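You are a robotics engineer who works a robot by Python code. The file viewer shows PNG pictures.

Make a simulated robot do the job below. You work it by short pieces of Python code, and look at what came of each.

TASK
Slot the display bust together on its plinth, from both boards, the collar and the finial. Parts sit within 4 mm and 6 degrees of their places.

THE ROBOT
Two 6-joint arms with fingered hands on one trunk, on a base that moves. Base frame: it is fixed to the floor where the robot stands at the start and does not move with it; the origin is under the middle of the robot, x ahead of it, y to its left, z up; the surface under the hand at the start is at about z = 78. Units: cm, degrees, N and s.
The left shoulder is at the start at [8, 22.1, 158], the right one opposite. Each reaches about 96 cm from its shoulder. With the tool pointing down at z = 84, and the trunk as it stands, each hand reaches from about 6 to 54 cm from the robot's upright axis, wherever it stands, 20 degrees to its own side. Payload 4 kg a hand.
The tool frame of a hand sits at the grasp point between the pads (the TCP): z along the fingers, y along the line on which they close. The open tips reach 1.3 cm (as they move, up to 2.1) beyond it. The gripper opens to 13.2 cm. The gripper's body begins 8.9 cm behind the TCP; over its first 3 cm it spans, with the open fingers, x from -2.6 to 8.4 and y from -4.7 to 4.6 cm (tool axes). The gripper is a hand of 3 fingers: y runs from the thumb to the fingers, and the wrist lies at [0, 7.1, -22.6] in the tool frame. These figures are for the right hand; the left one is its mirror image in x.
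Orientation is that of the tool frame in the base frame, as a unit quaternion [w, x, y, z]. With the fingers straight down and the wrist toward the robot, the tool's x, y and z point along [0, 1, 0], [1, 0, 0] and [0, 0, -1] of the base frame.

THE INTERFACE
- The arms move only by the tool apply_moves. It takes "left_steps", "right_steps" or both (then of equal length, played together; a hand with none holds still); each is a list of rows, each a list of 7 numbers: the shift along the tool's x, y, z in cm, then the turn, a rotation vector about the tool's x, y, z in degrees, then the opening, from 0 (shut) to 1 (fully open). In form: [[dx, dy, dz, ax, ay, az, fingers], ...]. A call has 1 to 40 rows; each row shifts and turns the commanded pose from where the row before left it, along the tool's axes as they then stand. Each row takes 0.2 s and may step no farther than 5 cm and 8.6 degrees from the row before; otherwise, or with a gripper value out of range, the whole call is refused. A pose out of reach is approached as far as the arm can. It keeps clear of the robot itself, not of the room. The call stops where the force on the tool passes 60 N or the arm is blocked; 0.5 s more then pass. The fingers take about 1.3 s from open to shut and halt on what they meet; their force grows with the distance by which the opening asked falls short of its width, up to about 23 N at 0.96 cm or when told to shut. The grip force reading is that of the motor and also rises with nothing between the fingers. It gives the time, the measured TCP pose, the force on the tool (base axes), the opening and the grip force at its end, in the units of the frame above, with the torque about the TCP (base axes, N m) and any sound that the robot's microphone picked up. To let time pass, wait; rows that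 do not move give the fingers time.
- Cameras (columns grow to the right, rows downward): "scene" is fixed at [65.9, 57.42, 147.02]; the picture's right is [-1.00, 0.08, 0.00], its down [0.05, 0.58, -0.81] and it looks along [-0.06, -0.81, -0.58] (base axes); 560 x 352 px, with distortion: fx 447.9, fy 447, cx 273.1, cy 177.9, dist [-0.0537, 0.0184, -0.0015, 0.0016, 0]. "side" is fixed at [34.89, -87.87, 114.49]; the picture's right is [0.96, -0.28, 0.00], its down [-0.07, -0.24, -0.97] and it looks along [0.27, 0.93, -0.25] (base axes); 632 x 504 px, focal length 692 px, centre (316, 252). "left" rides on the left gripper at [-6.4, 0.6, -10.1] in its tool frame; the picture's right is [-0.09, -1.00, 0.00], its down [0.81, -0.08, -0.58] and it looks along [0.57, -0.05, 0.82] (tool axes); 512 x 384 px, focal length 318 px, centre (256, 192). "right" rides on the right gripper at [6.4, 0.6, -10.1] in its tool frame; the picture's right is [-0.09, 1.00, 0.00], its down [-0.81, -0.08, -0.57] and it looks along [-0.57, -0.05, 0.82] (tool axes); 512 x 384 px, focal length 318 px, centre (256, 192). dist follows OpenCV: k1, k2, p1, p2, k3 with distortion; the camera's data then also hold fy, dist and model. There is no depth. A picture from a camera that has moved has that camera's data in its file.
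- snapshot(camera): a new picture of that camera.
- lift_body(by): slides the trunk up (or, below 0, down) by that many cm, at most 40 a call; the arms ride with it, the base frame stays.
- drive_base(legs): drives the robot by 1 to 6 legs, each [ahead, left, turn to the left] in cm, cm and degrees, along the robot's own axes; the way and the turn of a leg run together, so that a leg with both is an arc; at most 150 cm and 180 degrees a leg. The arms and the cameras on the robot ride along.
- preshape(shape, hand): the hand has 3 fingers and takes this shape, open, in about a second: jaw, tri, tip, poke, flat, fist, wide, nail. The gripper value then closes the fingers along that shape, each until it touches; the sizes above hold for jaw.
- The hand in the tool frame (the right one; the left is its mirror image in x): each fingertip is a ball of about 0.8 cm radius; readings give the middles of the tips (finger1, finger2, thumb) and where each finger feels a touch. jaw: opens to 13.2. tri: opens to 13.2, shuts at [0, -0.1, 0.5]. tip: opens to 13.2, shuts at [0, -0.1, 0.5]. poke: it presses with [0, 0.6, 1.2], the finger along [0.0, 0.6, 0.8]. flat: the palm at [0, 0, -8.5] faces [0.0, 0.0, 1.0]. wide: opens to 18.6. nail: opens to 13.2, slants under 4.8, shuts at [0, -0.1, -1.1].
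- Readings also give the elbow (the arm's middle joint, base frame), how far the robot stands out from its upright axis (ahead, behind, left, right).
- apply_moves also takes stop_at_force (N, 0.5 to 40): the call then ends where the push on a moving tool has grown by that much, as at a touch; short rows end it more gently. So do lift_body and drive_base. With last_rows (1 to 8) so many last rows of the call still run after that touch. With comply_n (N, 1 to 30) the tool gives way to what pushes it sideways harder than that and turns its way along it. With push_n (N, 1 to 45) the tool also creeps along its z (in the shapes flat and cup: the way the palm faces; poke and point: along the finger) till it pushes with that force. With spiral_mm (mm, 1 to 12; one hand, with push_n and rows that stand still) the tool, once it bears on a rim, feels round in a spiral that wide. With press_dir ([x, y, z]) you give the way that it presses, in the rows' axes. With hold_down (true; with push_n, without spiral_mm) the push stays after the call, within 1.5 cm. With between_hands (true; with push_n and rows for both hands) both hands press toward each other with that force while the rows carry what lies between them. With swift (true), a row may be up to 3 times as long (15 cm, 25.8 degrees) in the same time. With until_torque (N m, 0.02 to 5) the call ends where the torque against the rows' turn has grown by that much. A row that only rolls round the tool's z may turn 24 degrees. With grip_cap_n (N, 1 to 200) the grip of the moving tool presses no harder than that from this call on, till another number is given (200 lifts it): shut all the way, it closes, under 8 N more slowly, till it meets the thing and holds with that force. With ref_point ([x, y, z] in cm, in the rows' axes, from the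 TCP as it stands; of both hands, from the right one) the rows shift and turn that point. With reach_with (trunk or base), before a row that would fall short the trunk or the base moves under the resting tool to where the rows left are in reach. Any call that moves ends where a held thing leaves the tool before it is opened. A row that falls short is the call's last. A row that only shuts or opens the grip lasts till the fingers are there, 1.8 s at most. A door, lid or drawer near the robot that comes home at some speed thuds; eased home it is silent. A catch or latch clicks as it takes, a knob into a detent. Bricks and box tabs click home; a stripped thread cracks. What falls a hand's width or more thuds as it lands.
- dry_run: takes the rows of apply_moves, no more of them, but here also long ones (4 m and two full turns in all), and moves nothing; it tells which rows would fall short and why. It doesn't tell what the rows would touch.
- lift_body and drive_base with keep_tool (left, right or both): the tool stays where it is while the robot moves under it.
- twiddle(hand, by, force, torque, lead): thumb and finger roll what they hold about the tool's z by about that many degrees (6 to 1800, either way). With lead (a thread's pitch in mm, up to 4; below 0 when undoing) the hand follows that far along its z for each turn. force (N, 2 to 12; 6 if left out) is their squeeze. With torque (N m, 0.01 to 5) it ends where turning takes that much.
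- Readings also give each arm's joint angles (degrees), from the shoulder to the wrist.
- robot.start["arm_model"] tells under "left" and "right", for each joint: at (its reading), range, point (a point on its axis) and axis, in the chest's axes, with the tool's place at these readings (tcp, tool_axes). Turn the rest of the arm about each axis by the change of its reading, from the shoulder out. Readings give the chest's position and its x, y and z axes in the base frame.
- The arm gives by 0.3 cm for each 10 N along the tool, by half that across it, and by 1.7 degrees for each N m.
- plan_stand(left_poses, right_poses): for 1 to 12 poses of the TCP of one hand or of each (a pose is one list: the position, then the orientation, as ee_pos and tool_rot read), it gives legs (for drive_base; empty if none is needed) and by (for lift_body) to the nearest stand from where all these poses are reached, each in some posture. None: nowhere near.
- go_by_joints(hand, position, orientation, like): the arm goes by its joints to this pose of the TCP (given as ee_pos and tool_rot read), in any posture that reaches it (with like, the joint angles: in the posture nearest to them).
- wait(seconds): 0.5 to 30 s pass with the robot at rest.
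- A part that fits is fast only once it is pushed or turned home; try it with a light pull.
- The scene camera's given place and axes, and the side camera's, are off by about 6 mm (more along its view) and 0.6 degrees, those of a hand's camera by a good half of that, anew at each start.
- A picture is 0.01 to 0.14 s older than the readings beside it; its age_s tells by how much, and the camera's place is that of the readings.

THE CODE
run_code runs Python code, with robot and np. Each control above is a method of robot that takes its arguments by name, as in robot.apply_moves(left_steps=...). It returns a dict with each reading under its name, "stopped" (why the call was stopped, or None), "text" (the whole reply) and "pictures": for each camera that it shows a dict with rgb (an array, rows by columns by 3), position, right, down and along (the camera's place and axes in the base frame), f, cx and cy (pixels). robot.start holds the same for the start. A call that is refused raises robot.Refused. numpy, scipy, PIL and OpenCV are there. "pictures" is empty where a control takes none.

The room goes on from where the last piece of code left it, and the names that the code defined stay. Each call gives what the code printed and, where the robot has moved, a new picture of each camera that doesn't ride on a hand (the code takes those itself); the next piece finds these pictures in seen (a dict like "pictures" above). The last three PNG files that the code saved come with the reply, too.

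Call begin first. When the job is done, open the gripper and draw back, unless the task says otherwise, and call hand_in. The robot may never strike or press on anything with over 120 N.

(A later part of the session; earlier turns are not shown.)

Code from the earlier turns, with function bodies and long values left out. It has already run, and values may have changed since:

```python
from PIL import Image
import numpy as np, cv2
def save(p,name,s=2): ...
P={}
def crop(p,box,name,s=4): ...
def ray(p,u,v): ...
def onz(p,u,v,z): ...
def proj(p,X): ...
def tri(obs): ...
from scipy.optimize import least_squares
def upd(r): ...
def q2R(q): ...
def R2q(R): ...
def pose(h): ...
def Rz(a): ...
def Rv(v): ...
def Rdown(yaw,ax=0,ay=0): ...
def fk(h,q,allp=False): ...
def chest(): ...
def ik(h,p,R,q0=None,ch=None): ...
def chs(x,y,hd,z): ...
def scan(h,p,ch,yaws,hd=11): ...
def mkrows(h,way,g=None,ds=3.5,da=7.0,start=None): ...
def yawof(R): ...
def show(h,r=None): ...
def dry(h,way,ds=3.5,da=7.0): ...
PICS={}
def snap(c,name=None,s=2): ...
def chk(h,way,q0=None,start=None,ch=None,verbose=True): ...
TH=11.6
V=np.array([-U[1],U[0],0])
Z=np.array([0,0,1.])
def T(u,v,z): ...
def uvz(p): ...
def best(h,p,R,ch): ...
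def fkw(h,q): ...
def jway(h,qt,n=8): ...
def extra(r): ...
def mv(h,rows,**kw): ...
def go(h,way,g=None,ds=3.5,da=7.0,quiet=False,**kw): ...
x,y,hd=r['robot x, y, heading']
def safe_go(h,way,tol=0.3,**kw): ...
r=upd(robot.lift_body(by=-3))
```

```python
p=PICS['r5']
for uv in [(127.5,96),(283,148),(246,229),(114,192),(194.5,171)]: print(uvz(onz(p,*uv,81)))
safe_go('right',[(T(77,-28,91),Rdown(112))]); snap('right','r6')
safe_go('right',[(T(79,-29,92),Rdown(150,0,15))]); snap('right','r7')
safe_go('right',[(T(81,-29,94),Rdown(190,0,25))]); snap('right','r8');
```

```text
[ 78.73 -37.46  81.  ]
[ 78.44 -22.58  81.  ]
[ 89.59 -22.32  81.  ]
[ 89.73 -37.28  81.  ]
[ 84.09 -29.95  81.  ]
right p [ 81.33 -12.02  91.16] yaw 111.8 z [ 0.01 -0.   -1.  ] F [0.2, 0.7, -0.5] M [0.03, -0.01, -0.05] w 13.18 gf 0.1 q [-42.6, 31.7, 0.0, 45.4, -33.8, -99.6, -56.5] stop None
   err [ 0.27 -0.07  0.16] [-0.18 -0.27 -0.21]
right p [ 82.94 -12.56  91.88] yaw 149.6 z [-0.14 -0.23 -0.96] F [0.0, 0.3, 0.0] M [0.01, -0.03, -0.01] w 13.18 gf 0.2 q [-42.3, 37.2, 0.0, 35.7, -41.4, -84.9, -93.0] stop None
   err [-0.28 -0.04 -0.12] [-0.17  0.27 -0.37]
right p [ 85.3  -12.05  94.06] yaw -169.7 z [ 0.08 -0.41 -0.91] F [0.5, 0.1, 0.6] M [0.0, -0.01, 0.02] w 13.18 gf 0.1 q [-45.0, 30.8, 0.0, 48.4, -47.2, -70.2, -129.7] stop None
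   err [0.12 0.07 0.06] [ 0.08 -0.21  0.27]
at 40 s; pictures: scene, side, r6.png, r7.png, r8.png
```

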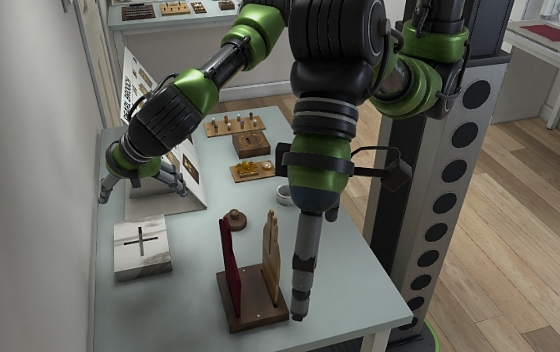

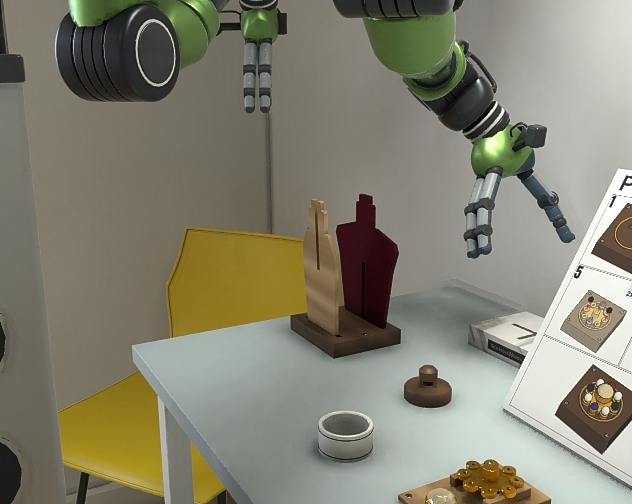

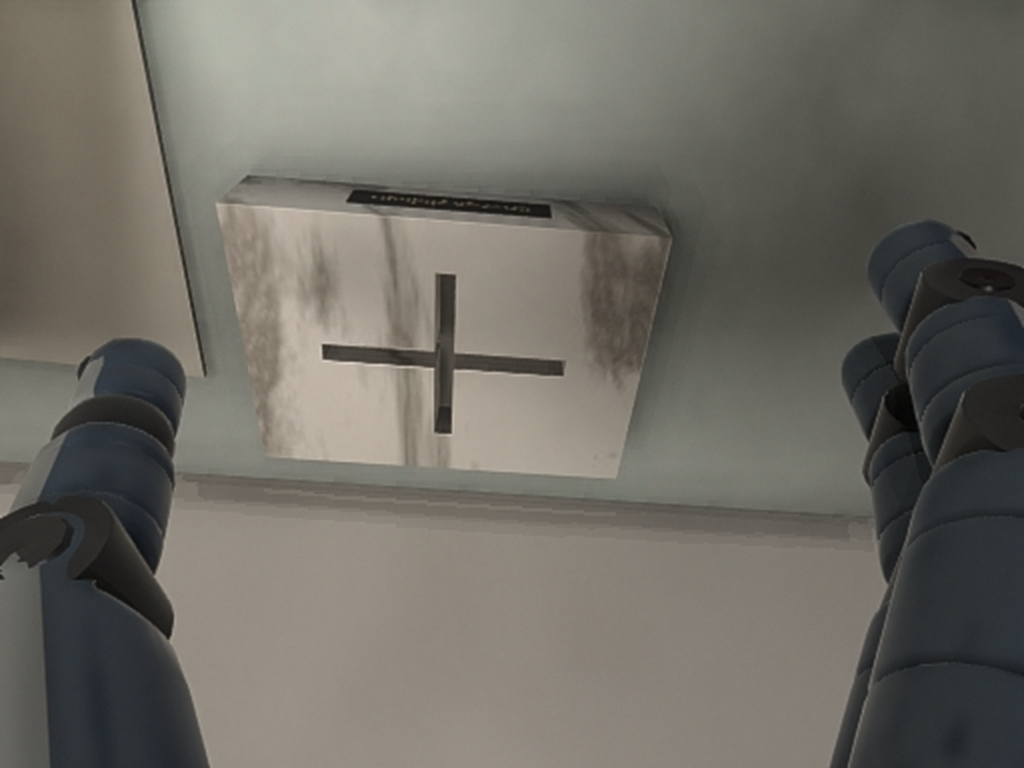

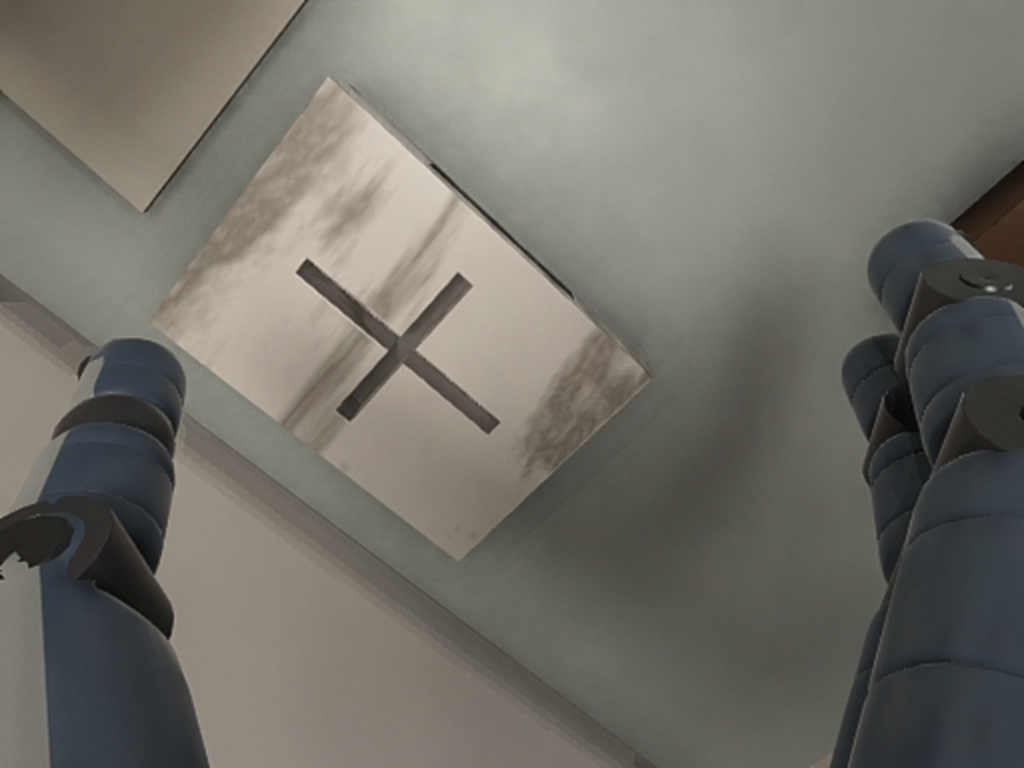

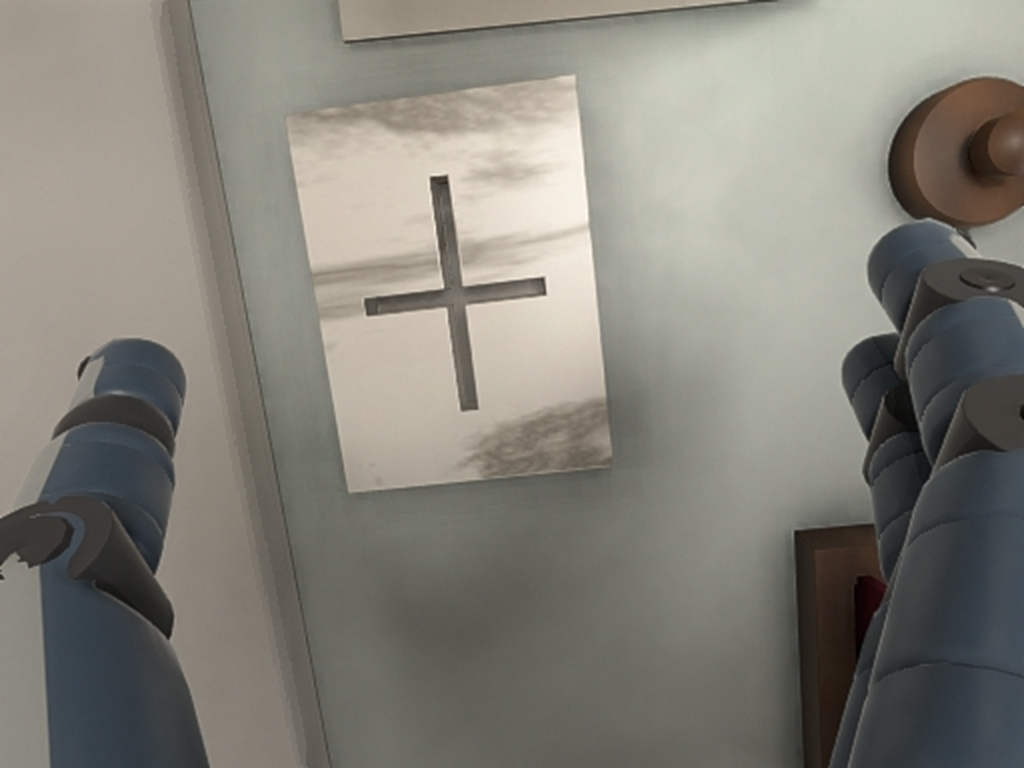

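```python
from scipy.ndimage import map_coordinates, gaussian_filter
HE={'left':np.zeros(6),'right':np.zeros(6)}
def cal(p,he=None):
    if p['cam'] not in HE: return p
    he=HE[p['cam']] if he is None else he
    C=np.stack([p['right'],p['down'],p['along']],1); U_,_,Vt=np.linalg.svd(C); C=U_@Vt
    C2=C@Rv(he[3:]); q=dict(p); q['position']=p['position']+C@he[:3]; q['right'],q['down'],q['along']=C2.T
    return q
def pj(p,X):
    if 'dist' in p: return proj(p,X)
    X=np.atleast_2d(X)-p['position']; z=X@p['along']
    return np.stack([p['cx']+p['f']*(X@p['right'])/z,p['cy']+p['f']*(X@p['down'])/z],1)
def plinth_edges(m):
    cu,cv,z,a,Du,Dv,Lu,Lv,w=m
    Rm=Rz(TH+a); c=T(cu,cv,z); f=lambda x,y:c+Rm@np.array([x,y,0])
    E=[]
    o=[(-Du/2,-Dv/2),(Du/2,-Dv/2),(Du/2,Dv/2),(-Du/2,Dv/2)]
    for i in range(4): E.append((f(*o[i]),f(*o[(i+1)%4])))
    h=w/2
    s=[(-Lu/2,-h),(-h,-h),(-h,-Lv/2),(h,-Lv/2),(h,-h),(Lu/2,-h),(Lu/2,h),(h,h),(h,Lv/2),(-h,Lv/2),(-h,h),(-Lu/2,h)]
    for i in range(12): E.append((f(*s[i]),f(*s[(i+1)%12])))
    return E
# hand-picked corners (2x px): front-right, back-right, back-left, front-left
pk={'r5':[(255,192),(228,384),(492,458),(566,297)],'r6':[(217,203),(266,457),(617,477),(672,237)],'r7':[(329,77),(151,322),(459,561),(651,378)],'r8':[(575,75),(286,117),(348,492),(612,467)]}
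m0=np.array([84,-30,81,0,11,15,6.6,8.6,.6])
def f(x):
    m=m0.copy(); m[:6]=x[:6]; E=plinth_edges(m); X=np.array([E[i][0] for i in range(4)]); r=[]
    for n,uv in pk.items(): r+=list((pj(cal(PICS[n],x[6:]),X)-np.array(uv)/2).ravel())
    return np.r_[r,x[6:9]/.35*.5,x[9:]/.35*.5]
s=least_squares(f,np.r_[m0[:6],np.zeros(6)]); print(s.x,np.abs(s.fun).max(),s.fun.std())
m1=m0.copy();m1[:6]=s.x[:6];HE['right']=s.x[6:]
def gray(p):
    if 'g' not in p: p['g']=gaussian_filter(p['rgb'].astype(float).mean(2),0.5)
    return p['g']
def find_edge(p,A,B,sign=0,rad=2.5,step=2.0,trim=2.5,thr=4,img=None):
    g=gray(p) if img is None else img; pc=cal(p); a,b=pj(pc,np.array([A,B])); L=np.linalg.norm(b-a)
    if L<2*trim+1: ts=[.5]
    else: ts=np.arange(trim,L-trim+1e-6,step)/L
    d=(b-a)/L; n=np.array([-d[1],d[0]]); out=[]
    o=np.arange(-rad-1,rad+1.01,.25)
    for t in ts:
        c=a+(b-a)*t
        if not(4<c[0]<g.shape[1]-4 and 4<c[1]<g.shape[0]-4): continue
        pr=np.mean([map_coordinates(g,[c[1]+n[1]*o+d[1]*k-.5,c[0]+n[0]*o+d[0]*k-.5],order=1) for k in(-1,0,1)],0)
        gr=(pr[4:]-pr[:-4]); oo=o[2:-2]; gs=gr*sign if sign else np.abs(gr)
        i=np.argmax(gs)
        if i<2 or i>len(gs)-3 or gs[i]<thr: continue
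        wv=np.clip(gs[max(0,i-4):i+5]-gs[i]*.5,0,None); off=(wv*oo[max(0,i-4):i+5]).sum()/wv.sum()
        out.append(c+n*off)
    return np.array(out).reshape(-1,2)
def edge_res(pc,A,B,pts):
    a,b=pj(pc,np.array([A,B])); d=(b-a)/np.linalg.norm(b-a); return (pts-a)@np.array([-d[1],d[0]])
def overlay(p,E,name,box=None,s=4,pts=None):
    im=cv2.resize(p['rgb'],None,fx=s,fy=s,interpolation=cv2.INTER_CUBIC); pc=cal(p)
    allp=[]
    for A,B in E:
        a,b=pj(pc,np.array([A,B]))*s-.5; allp+=[a,b]
        cv2.line(im,tuple(np.round(a*16).astype(int)),tuple(np.round(b*16).astype(int)),(0,255,0),1,cv2.LINE_AA,4)
    if pts is not None:
        for q in pts: cv2.circle(im,tuple(np.round(q*s-.5).astype(int)),1,(255,0,0),-1)
    if box is None:
        allp=np.array(allp); box=np.r_[allp.min(0)-60,allp.max(0)+60]/s
    box=(np.array(box)*s).astype(int).clip(0); im=im[box[1]:box[3],box[0]:box[2]]
    if name: Image.fromarray(im).save(name)
    return im
overlay(PICS['r6'],plinth_edges(m1),'a.png');overlay(PICS['r8'],plinth_edges(m1),'b.png');
```

```text
[ 83.77 -29.82  81.76   0.69  10.95  14.91   0.52   0.1   -0.59  -0.04  -0.49  -0.25] 1.3105702746723296 0.4875697188524131
at 40 s; pictures: a.png, b.png
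```

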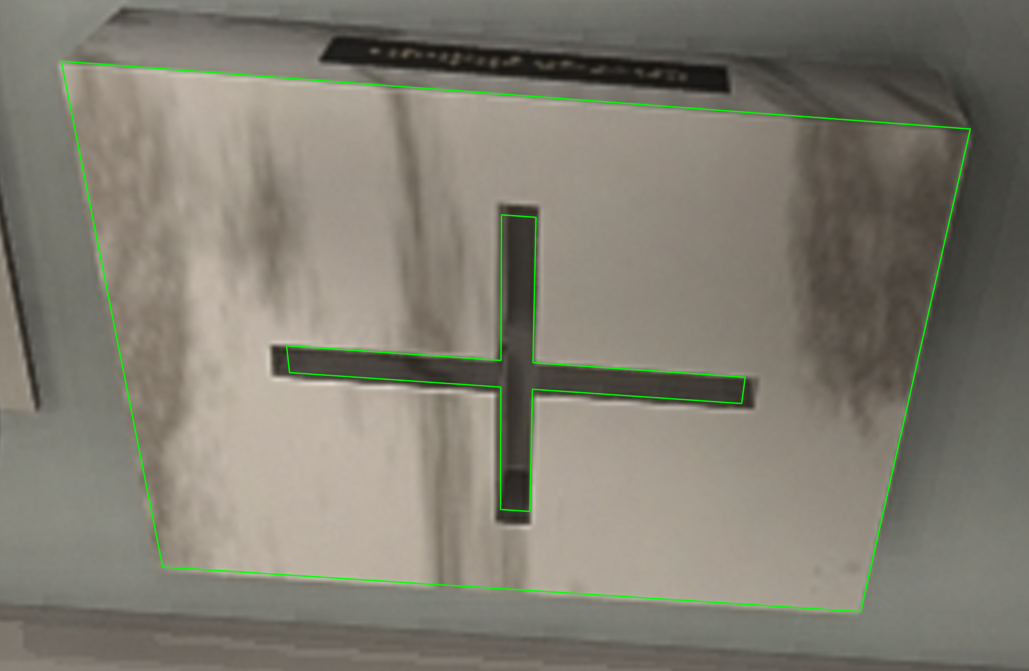

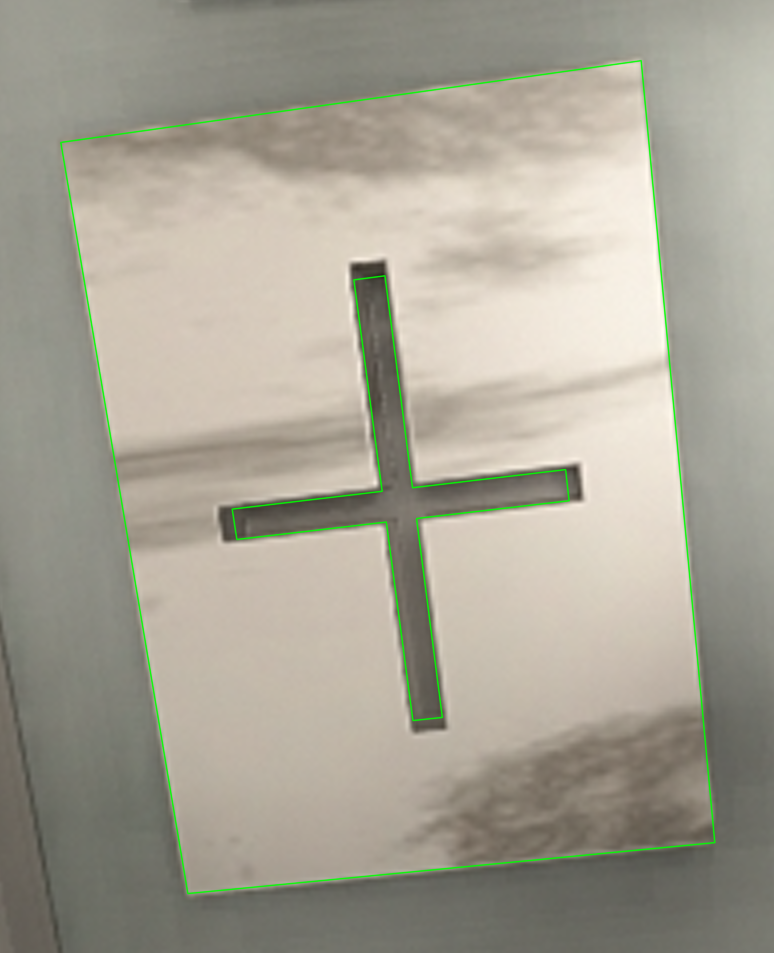

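```python
m1[6:]=[7.1,9.1,.68]
safe_go('right',[(T(76,-29,98),Rdown(190,0,15)),(T(66,-33,98),Rdown(190,0,-5))]); snap('right','r9')
safe_go('right',[(T(55,-32,93),Rdown(165,0,-15))]); snap('right','r10')
safe_go('right',[(T(50,-38,92),Rdown(140,0,10))]); snap('right','r11');
```

```text
right p [ 71.25 -19.09  98.01] yaw -169.8 z [-0.02  0.08 -1.  ] F [1.0, 0.3, -0.4] M [0.02, 0.0, 0.02] w 13.18 gf 0.0 q [-44.7, -6.9, 0.0, 108.6, -25.9, -70.9, -130.3] stop None
   err [-0.04 -0.04  0.01] [-0.08  0.44  0.25]
right p [ 60.44 -20.24  92.76] yaw 164.8 z [ 0.07  0.25 -0.97] F [0.6, -0.4, 0.5] M [-0.01, -0.03, -0.02] w 13.18 gf 0.1 q [-65.8, -17.1, 0.0, 107.6, -41.7, -80.4, -78.5] stop None
   err [ 0.13  0.05 -0.24] [-0.04 -0.37 -0.22]
right p [ 56.74 -26.88  92.35] yaw 139.7 z [-0.11 -0.13 -0.98] F [-0.2, 0.2, 0.4] M [0.0, 0.0, 0.03] w 13.18 gf 0.0 q [-64.5, -9.8, 0.0, 101.3, -35.0, -114.9, -75.8] stop None
   err [0.12 0.29 0.35] [ 0.02 -0.13 -0.26]
at 46 s; pictures: scene, side, r9.png, r10.png, r11.png
```

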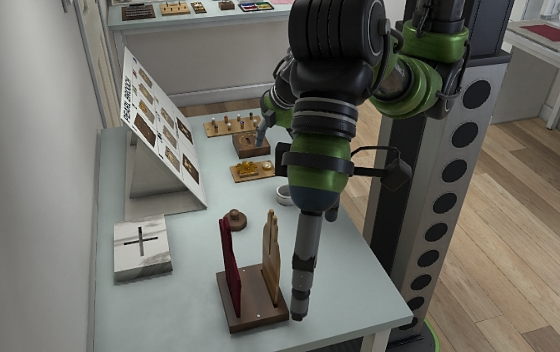

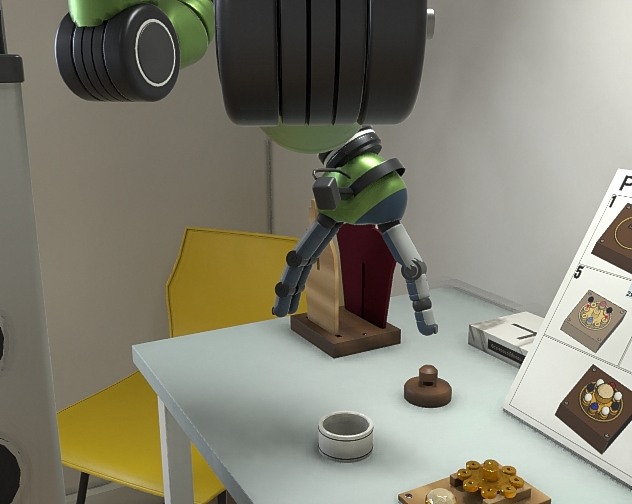

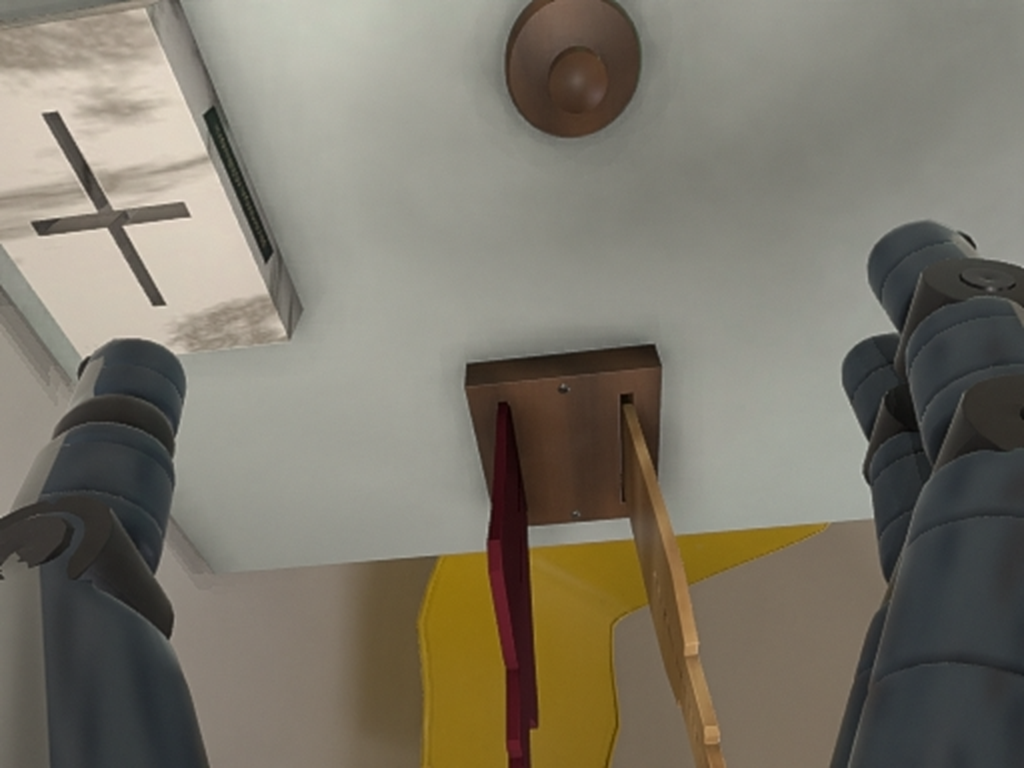

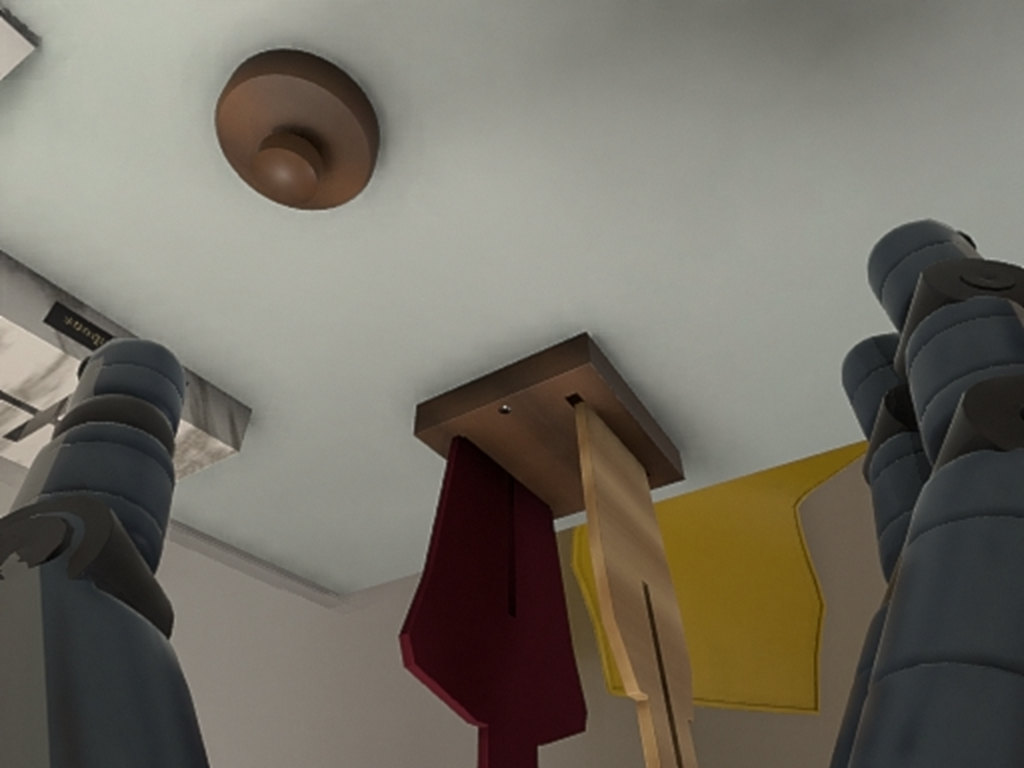

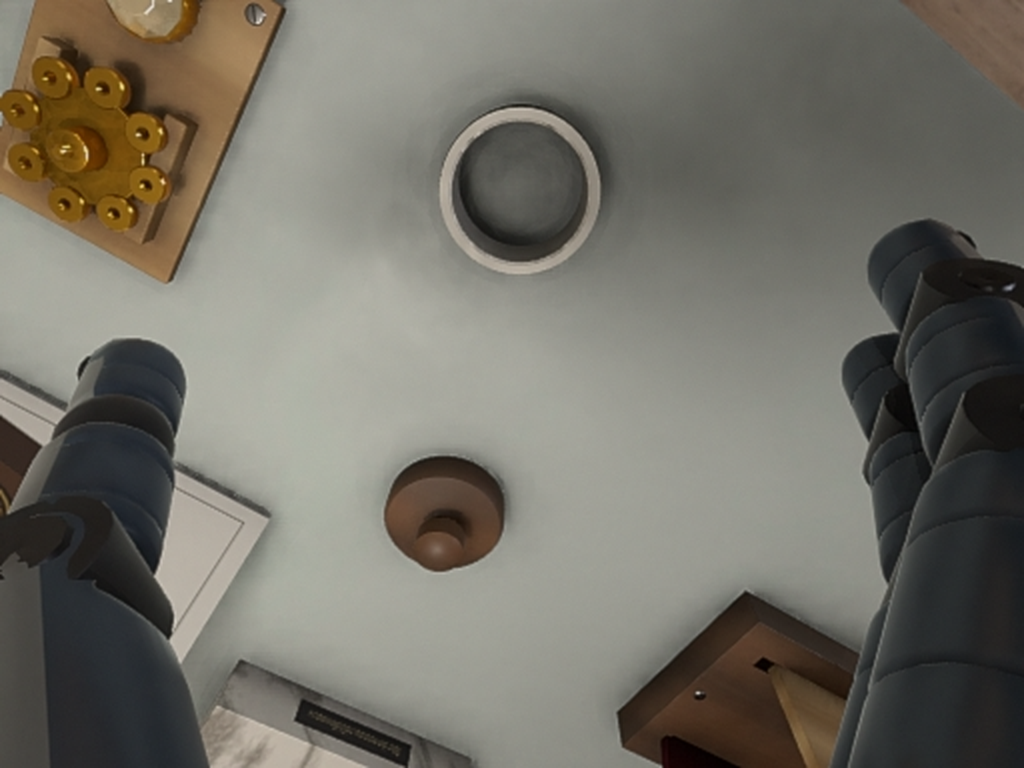

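```python
safe_go('right',[(T(52,-48,102),Rdown(165))])
snap('right','r12')
safe_go('left',[(T(50,-2,106),Rdown(-100,0,10)),(T(46,-10,98),Rdown(-90,0,20))]); snap('left','l4')
```

```text
right p [ 60.6  -36.89 101.89] yaw 165.0 z [-0.01  0.   -1.  ] F [1.1, 0.5, -0.1] M [-0.01, 0.01, 0.02] w 13.18 gf 0.0 q [-51.2, -32.9, 0.0, 134.3, -38.7, -91.0, -106.7] stop None
   err [ 0.01 -0.33 -0.11] [0.2  0.3  0.05]
   ! left hand out of reach, approached as far as the arm can: row 3 (row 3: the arm would meet the robot's body; short by 1.2 cm and 1.0 degrees)
left p [ 53.47  14.69 108.48] yaw -103.5 z [ 0.09 -0.02 -1.  ] F [-0.4, -0.4, 0.3] M [0.01, 0.03, 0.02] w 13.18 gf 0.0 q [38.8, -25.5, 0.0, 141.1, -13.2, -77.4, -153.4] stop None
   err [ 6.4  15.24 10.48] [  1.77  14.74 -13.37]
at 49 s; pictures: scene, side, r12.png, l4.png
```

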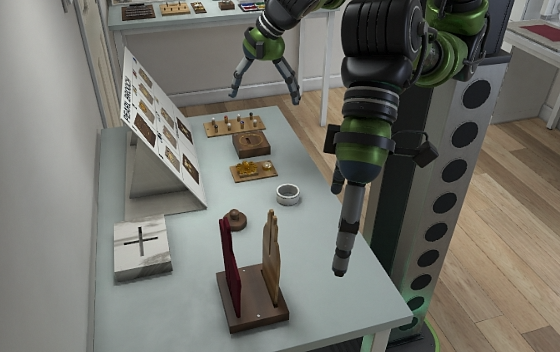

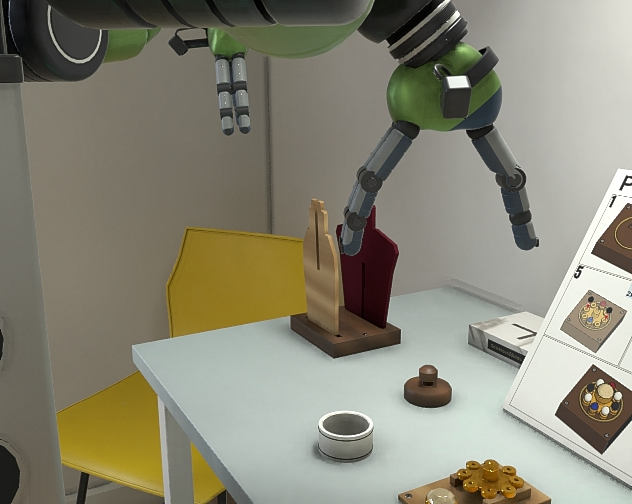

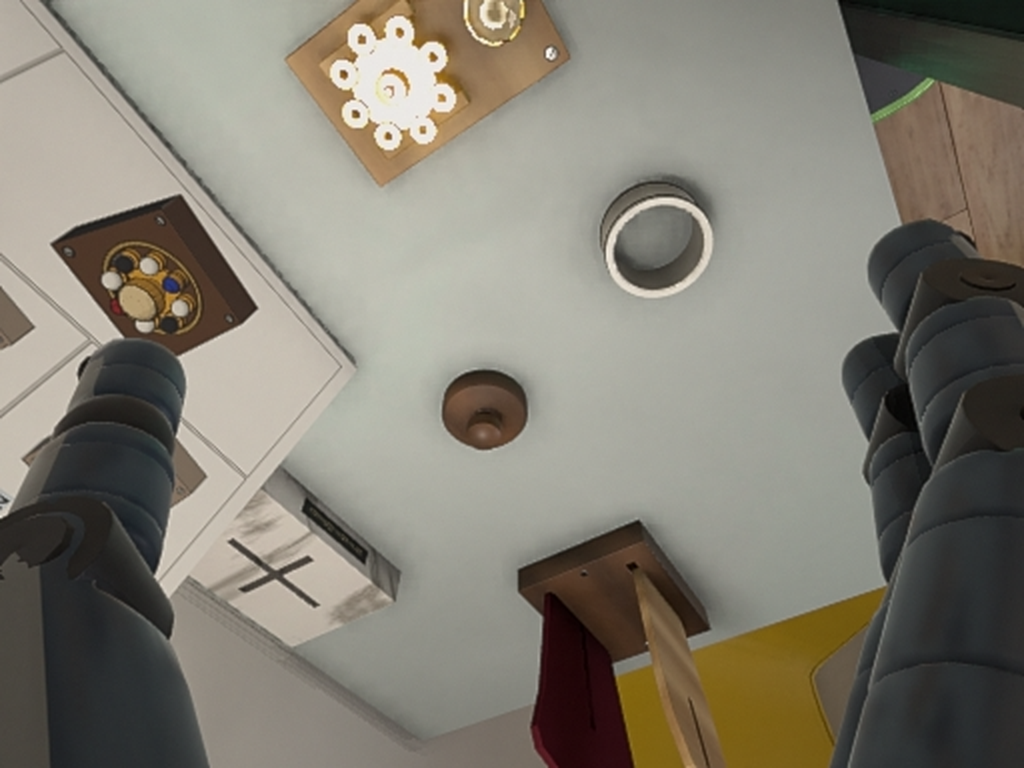

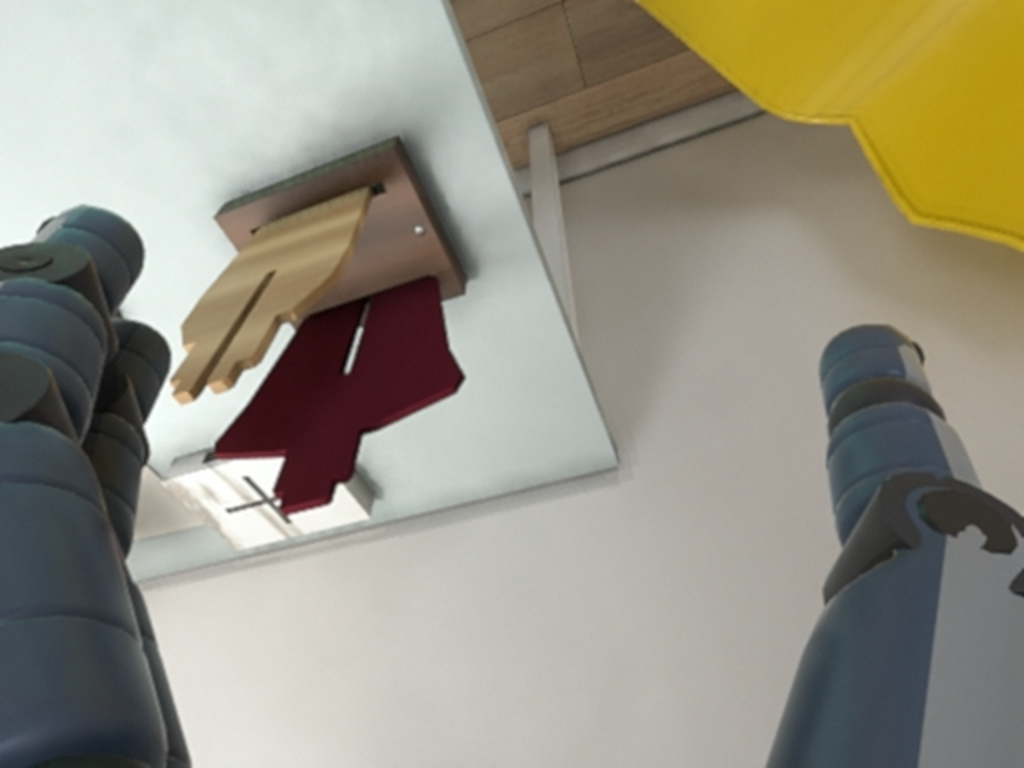

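```python
safe_go('left',[(T(66,0,109),Rdown(-115)),(T(78,-14,106),Rdown(-140))]); snap('left','l5')
safe_go('left',[(T(82,-20,104),Rdown(-160)),(T(82,-21,92),Rdown(-160))]); snap('left','l6')
safe_go('left',[(T(81,-26,93),Rdown(-125,0,-10))]); snap('left','l7');
```

```text
left p [ 79.47   1.96 105.97] yaw -140.3 z [ 0. -0. -1.] F [-0.2, -0.3, 0.1] M [0.01, 0.02, 0.02] w 13.18 gf 0.0 q [-4.4, 0.8, 0.0, 114.1, -20.5, -80.1, -150.1] stop None
   err [ 0.25 -0.01 -0.03] [-0.1  -0.21 -0.31]
left p [84.35 -3.89 92.24] yaw -160.2 z [-0.  0. -1.] F [-0.4, 0.0, -0.3] M [0.01, 0.02, 0.05] w 13.18 gf 0.0 q [-10.6, 3.8, 0.0, 87.5, -15.3, -53.8, -156.2] stop None
   err [-0.2   0.19  0.24] [ 0.23  0.12 -0.21]
left p [84.56 -9.26 92.81] yaw -124.6 z [-0.14  0.1  -0.98] F [0.3, 0.2, 1.2] M [0.02, 0.0, 0.01] w 13.18 gf 0.1 q [-23.9, 15.2, 0.0, 73.2, -40.8, -81.8, -112.1] stop None
   err [-0.01 -0.08 -0.19] [-0.03 -0.13  0.42]
at 56 s; pictures: scene, side, l5.png, l6.png, l7.png
```

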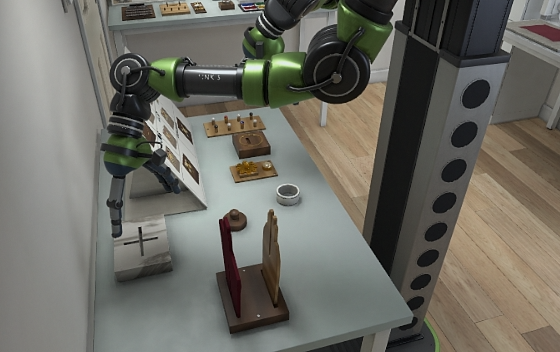

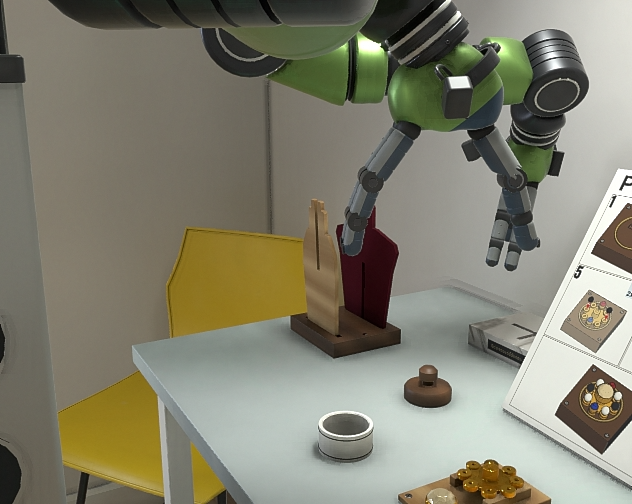

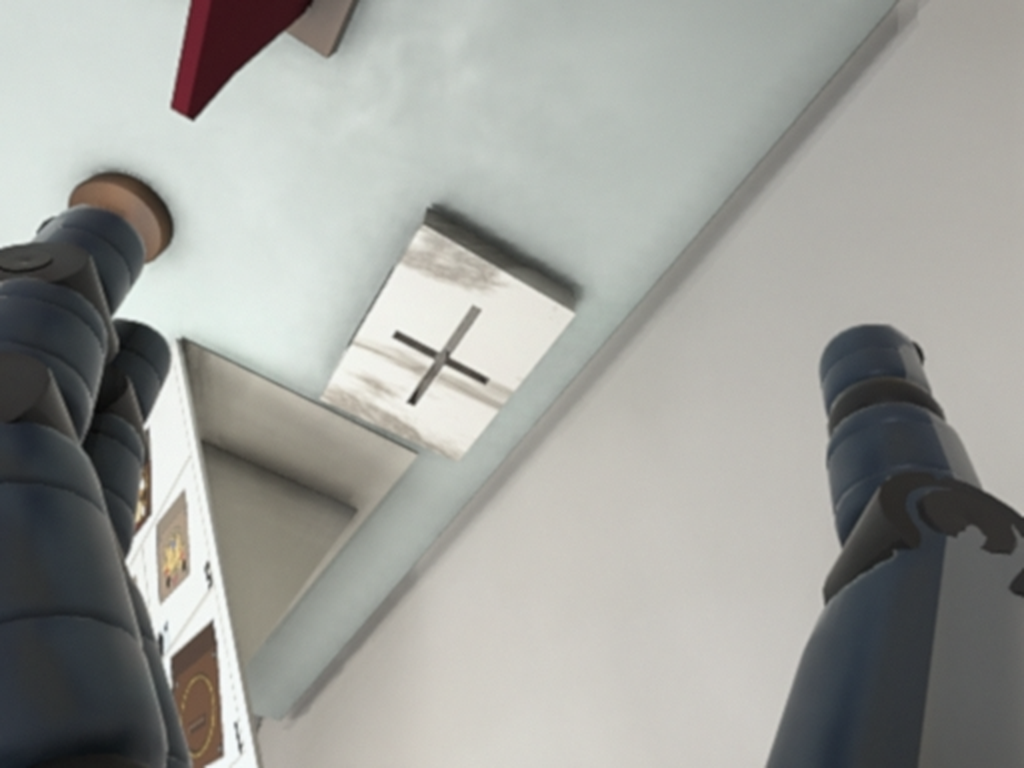

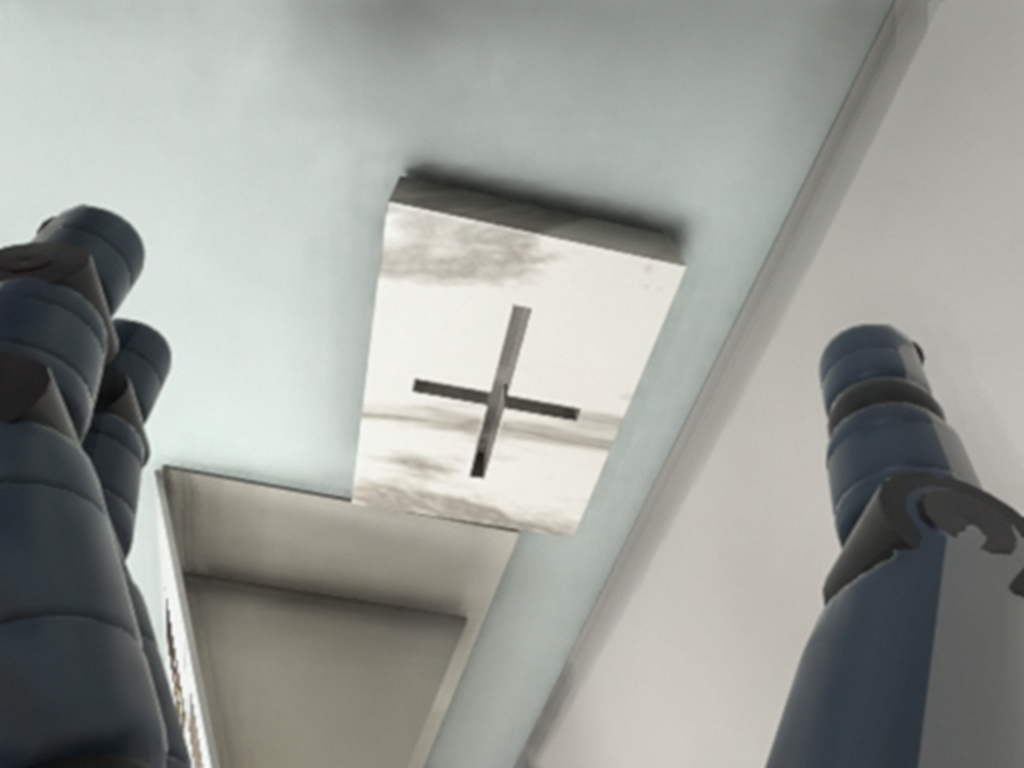

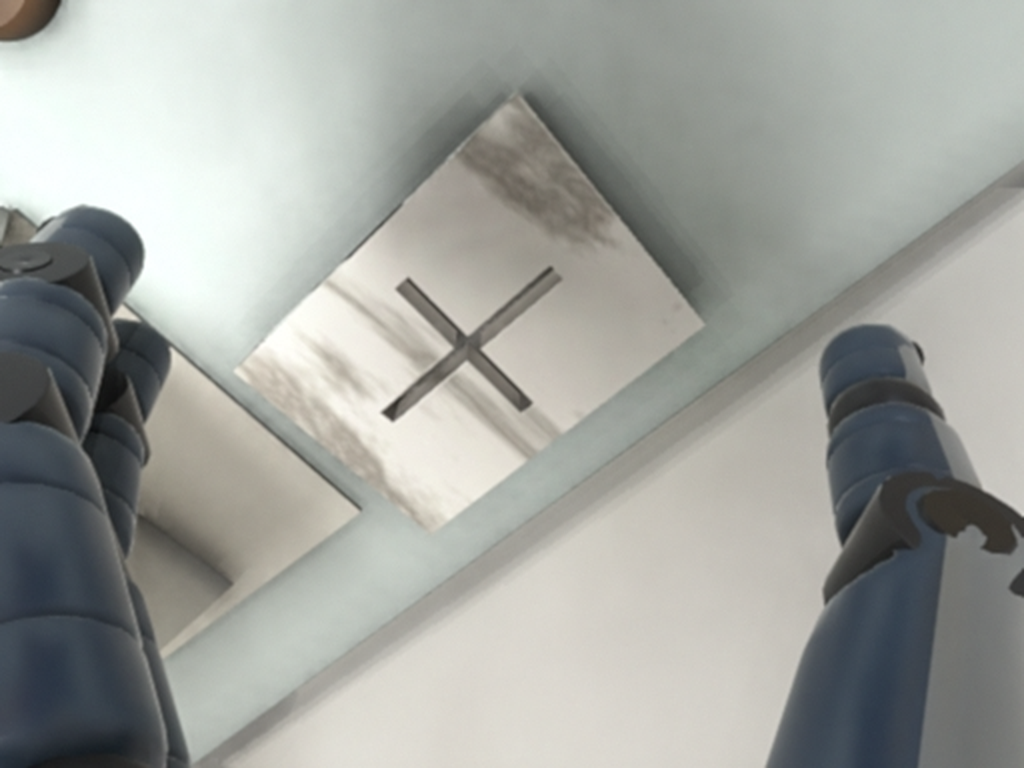

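```python
pk.update({'l5':[(322,399),(457,461),(575,311),(423,223)],'l6':[(352,501),(574,535),(685,266),(389,201)],'l7':[(234,372),(432,534),(705,324),(518,94)],'l3':[(316,399),(402,473),(531,400),(452,304)]})
PT={'A':{'r9':(661,366),'r10':(590,362),'r11':(760,621),'r12':(644,540),'l4':(215,218)},
'B':{'r9':(466,386),'r10':(415,434),'r11':(623,745),'r12':(520,590)},
'A0':{'r9':(655,344),'r10':(586,332),'r11':(746,591),'r12':(639,520)},
'B0':{'r9':(467,364),'r10':(417,405),'r11':(617,712),'r12':(518,570)},
'D':{'r10':(683,479),'r12':(709,629),'l4':(397,149)},
'S1':{'r9':(563,388),'r10':(505,409),'r11':(699,695),'r12':(584,573),'l3':(392,106)},
'S2':{'r9':(576,513),'l4':(419,230)},
'E':{'r11':(270,516),'r12':(356,368),'r4':(657,317),'r3':(651,298),'l3':(213,314)},
'E2':{'r5':(189,308),'r6':(204,377),'r7':(144,212),'r8':(344,42),'l5':(417,453),'l7':(361,510),'l6':(519,532)},
'K':{'r11':(168,282),'r12':(382,185),'r4':(670,151),'r3':(660,136)},
'ET':{'r3':(527,719),'l3':(241,707)}}
def tri2(obs): return tri([(cal(PICS[n]),u/2,v/2) for n,(u,v) in obs.items()])
names=list(PT); X0=np.array([tri2(PT[k])[0] for k in names])
def f(x):
    m=m1.copy(); m[:6]=x[:6]; he={'right':x[6:12],'left':x[12:18]}; Xs=x[18:].reshape(-1,3)
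    E=plinth_edges(m); X=np.array([E[i][0] for i in range(4)]); r=[]
    C={n:cal(p,he[p['cam']]) for n,p in PICS.items()}
    for n,uv in pk.items(): r+=list((pj(C[n],X)-np.array(uv)/2).ravel())
    for k,Xk in zip(names,Xs):
        for n,uv in PT[k].items(): r+=list(pj(C[n],Xk)[0]-np.array(uv)/2)
    return np.r_[r,x[6:18]/.35*.6]
s=least_squares(f,np.r_[m1[:6],np.zeros(12),X0.ravel()],loss='soft_l1'); print(s.x[:6],s.x[6:12],s.x[12:18],np.abs(s.fun).max(),s.fun.std())
m1[:6]=s.x[:6];HE['right']=s.x[6:12];HE['left']=s.x[12:18]
for k,Xk in zip(names,s.x[18:].reshape(-1,3)): print(k,uvz(Xk),[(n,*(pj(cal(PICS[n]),Xk)[0]-np.array(uv)/2).round(1).tolist()) for n,uv in PT[k].items()])
E=plinth_edges(m1); X=np.array([E[i][0] for i in range(4)])
for n,uv in pk.items(): print(n,(pj(cal(PICS[n]),X)-np.array(uv)/2).ravel().round(1))
```

```text
[ 83.97 -30.02  81.09   0.73  10.99  15.01] [ 0.12  0.   -0.14  0.27 -0.05 -0.16] [ 0.42 -0.06 -0.39 -0.56  0.33  0.41] 2.7840639309093547 0.6736925370553165
A [ 59.27 -17.82  80.17] [('r9', -0.7, -0.3), ('r10', 0.3, 0.3), ('r11', -0.7, 0.3), ('r12', 0.8, 0.1), ('l4', -0.3, -0.9)]
B [ 70.14 -17.78  80.2 ] [('r9', -0.3, -0.5), ('r10', 0.7, 0.0), ('r11', -0.2, 0.3), ('r12', 0.2, 0.1)]
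A0 [ 59.22 -17.94  78.24] [('r9', -0.4, -0.5), ('r10', 0.5, 0.4), ('r11', -0.5, 0.2), ('r12', 1.1, -0.2)]
B0 [ 70.19 -17.83  78.18] [('r9', -0.5, -0.8), ('r10', 0.5, 0.3), ('r11', -0.2, 0.5), ('r12', 0.7, -0.3)]
D [59.38 -4.86 80.1 ] [('r10', -0.6, 0.0), ('r12', 0.4, 0.1), ('l4', -0.1, -0.2)]
S1 [ 64.71 -17.01  80.27] [('r9', -0.2, -0.5), ('r10', 0.5, 0.4), ('r11', -0.1, -0.0), ('r12', 0.9, -0.2), ('l3', 0.2, 0.7)]
S2 [64.54 -5.83 80.37] [('r9', -0.1, 0.1), ('l4', -0.1, -0.1)]
E [ 68.52 -40.23  78.34] [('r11', -0.3, 0.3), ('r12', 1.0, -0.9), ('r4', 0.2, 1.3), ('r3', -0.6, -0.2), ('l3', -0.0, -0.2)]
E2 [ 87.57 -40.75  78.4 ] [('r5', -2.2, 0.5), ('r6', 0.8, -0.6), ('r7', -0.4, 0.6), ('r8', 1.0, -0.5), ('l5', 0.5, -0.0), ('l7', 0.7, 0.3), ('l6', -1.3, -0.2)]
K [ 59.88 -48.52  78.51] [('r11', -0.2, 0.1), ('r12', 0.7, -0.2), ('r4', -0.3, 0.4), ('r3', -0.0, -0.1)]
ET [ 83.37 -40.52 104.67] [('r3', 0.2, -0.4), ('l3', 0.2, 0.6)]
r5 [-1.5 -0.1 -1.9 -0.1 -1.1  0.3 -0.6  1.2]
r6 [ 0.8 -0.3  0.8 -0.7 -0.  -0.1 -0.1 -0.4]
r7 [-0.5  1.1 -0.8  0.8 -0.3  0.1  0.1  0.3]
r8 [ 0.3  0.1  0.3 -0.7  0.9 -0.3  0.5 -1. ]
l5 [-0.8 -0.6  0.8 -0.4  0.9  0.2 -0.3 -0.5]
l6 [-1.2  0.6 -1.3  0.  -0.9 -0.7 -2.8 -0.2]
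l7 [ 1.8 -0.   0.8 -0.4  0.4  0.1  1.   0.5]
l3 [-0.3 -0.2 -0.5  0.8  1.1  0.   0.5  2.1]
at 56 s; pictures: none, as the robot has not moved
```

```python
def rect(p,O,ex,ey,xr,yr,ppc=30,grid=True,pc=None):
    xs=np.arange(xr[0],xr[1],1/ppc); ys=np.arange(yr[1],yr[0],-1/ppc)
    G=np.array(O)+xs[None,:,None]*ex+ys[:,None,None]*ey
    uv=pj(pc or cal(p),G.reshape(-1,3)).reshape(len(ys),len(xs),2).astype(np.float32)-(0 if 'dist' in p else .5)
    im=cv2.remap(p['rgb'],uv[...,0],uv[...,1],cv2.INTER_CUBIC)
    if grid:
        ov=im.copy()
        for x in np.arange(np.ceil(xr[0]),xr[1]):
            i=int(round((x-xr[0])*ppc)); cv2.line(ov,(i,0),(i,len(ys)),(0,255,255),1)
        for y in np.arange(np.ceil(yr[0]),yr[1]):
            j=int(round((yr[1]-y)*ppc)); cv2.line(ov,(0,j),(len(xs),j),(0,255,255),1)
        im=cv2.addWeighted(im,.75,ov,.25,0)
        for x in np.arange(np.ceil(xr[0]),xr[1]):
            if x%2==0 or ppc>45: cv2.putText(im,'%d'%x,(int((x-xr[0])*ppc)-8,12),0,.4,(255,255,0),1)
        for y in np.arange(np.ceil(yr[0]),yr[1]):
            if y%2==0 or ppc>45: cv2.putText(im,'%d'%y,(0,int((yr[1]-y)*ppc)+4),0,.4,(255,255,0),1)
    return im
def hs(ims,name):
    H=max(i.shape[0] for i in ims); Image.fromarray(np.hstack([np.pad(i,((0,H-i.shape[0]),(0,4),(0,0))) for i in ims])).save(name)
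P['side']['cam']='side';P['scene']['cam']='scene'
sd=snap('side')
p=cal(PICS['r9'])
print([uvz(onz(p,u/2,v/2,80.15)) for u,v in [(620,394),(633,393),(497,402),(509,401),(621,503)]])
hs([rect(PICS[n],T(61.2,0,0),V,Z,(-18,-4),(78,101),34) for n in('l2','l4','r10')],'a.png')
hs([rect(PICS[n],T(67.7,0,0),V,Z,(-20,-2),(78,101),30) for n in('l2','l4','r10')],'b.png')
hs([rect(sd,T(61.2,0,0),V,Z,(-18,-4),(78,101),34),rect(sd,T(67.7,0,0),V,Z,(-20,-2),(78,101),34)],'c.png')
```

```text
[array([ 61.46, -15.97,  80.15]), array([ 60.72, -15.95,  80.15]), array([ 68.55, -16.25,  80.15]), array([ 67.85, -16.24,  80.15]), array([61.46, -6.23, 80.15])]
at 56 s; pictures: a.png, b.png, c.png
```

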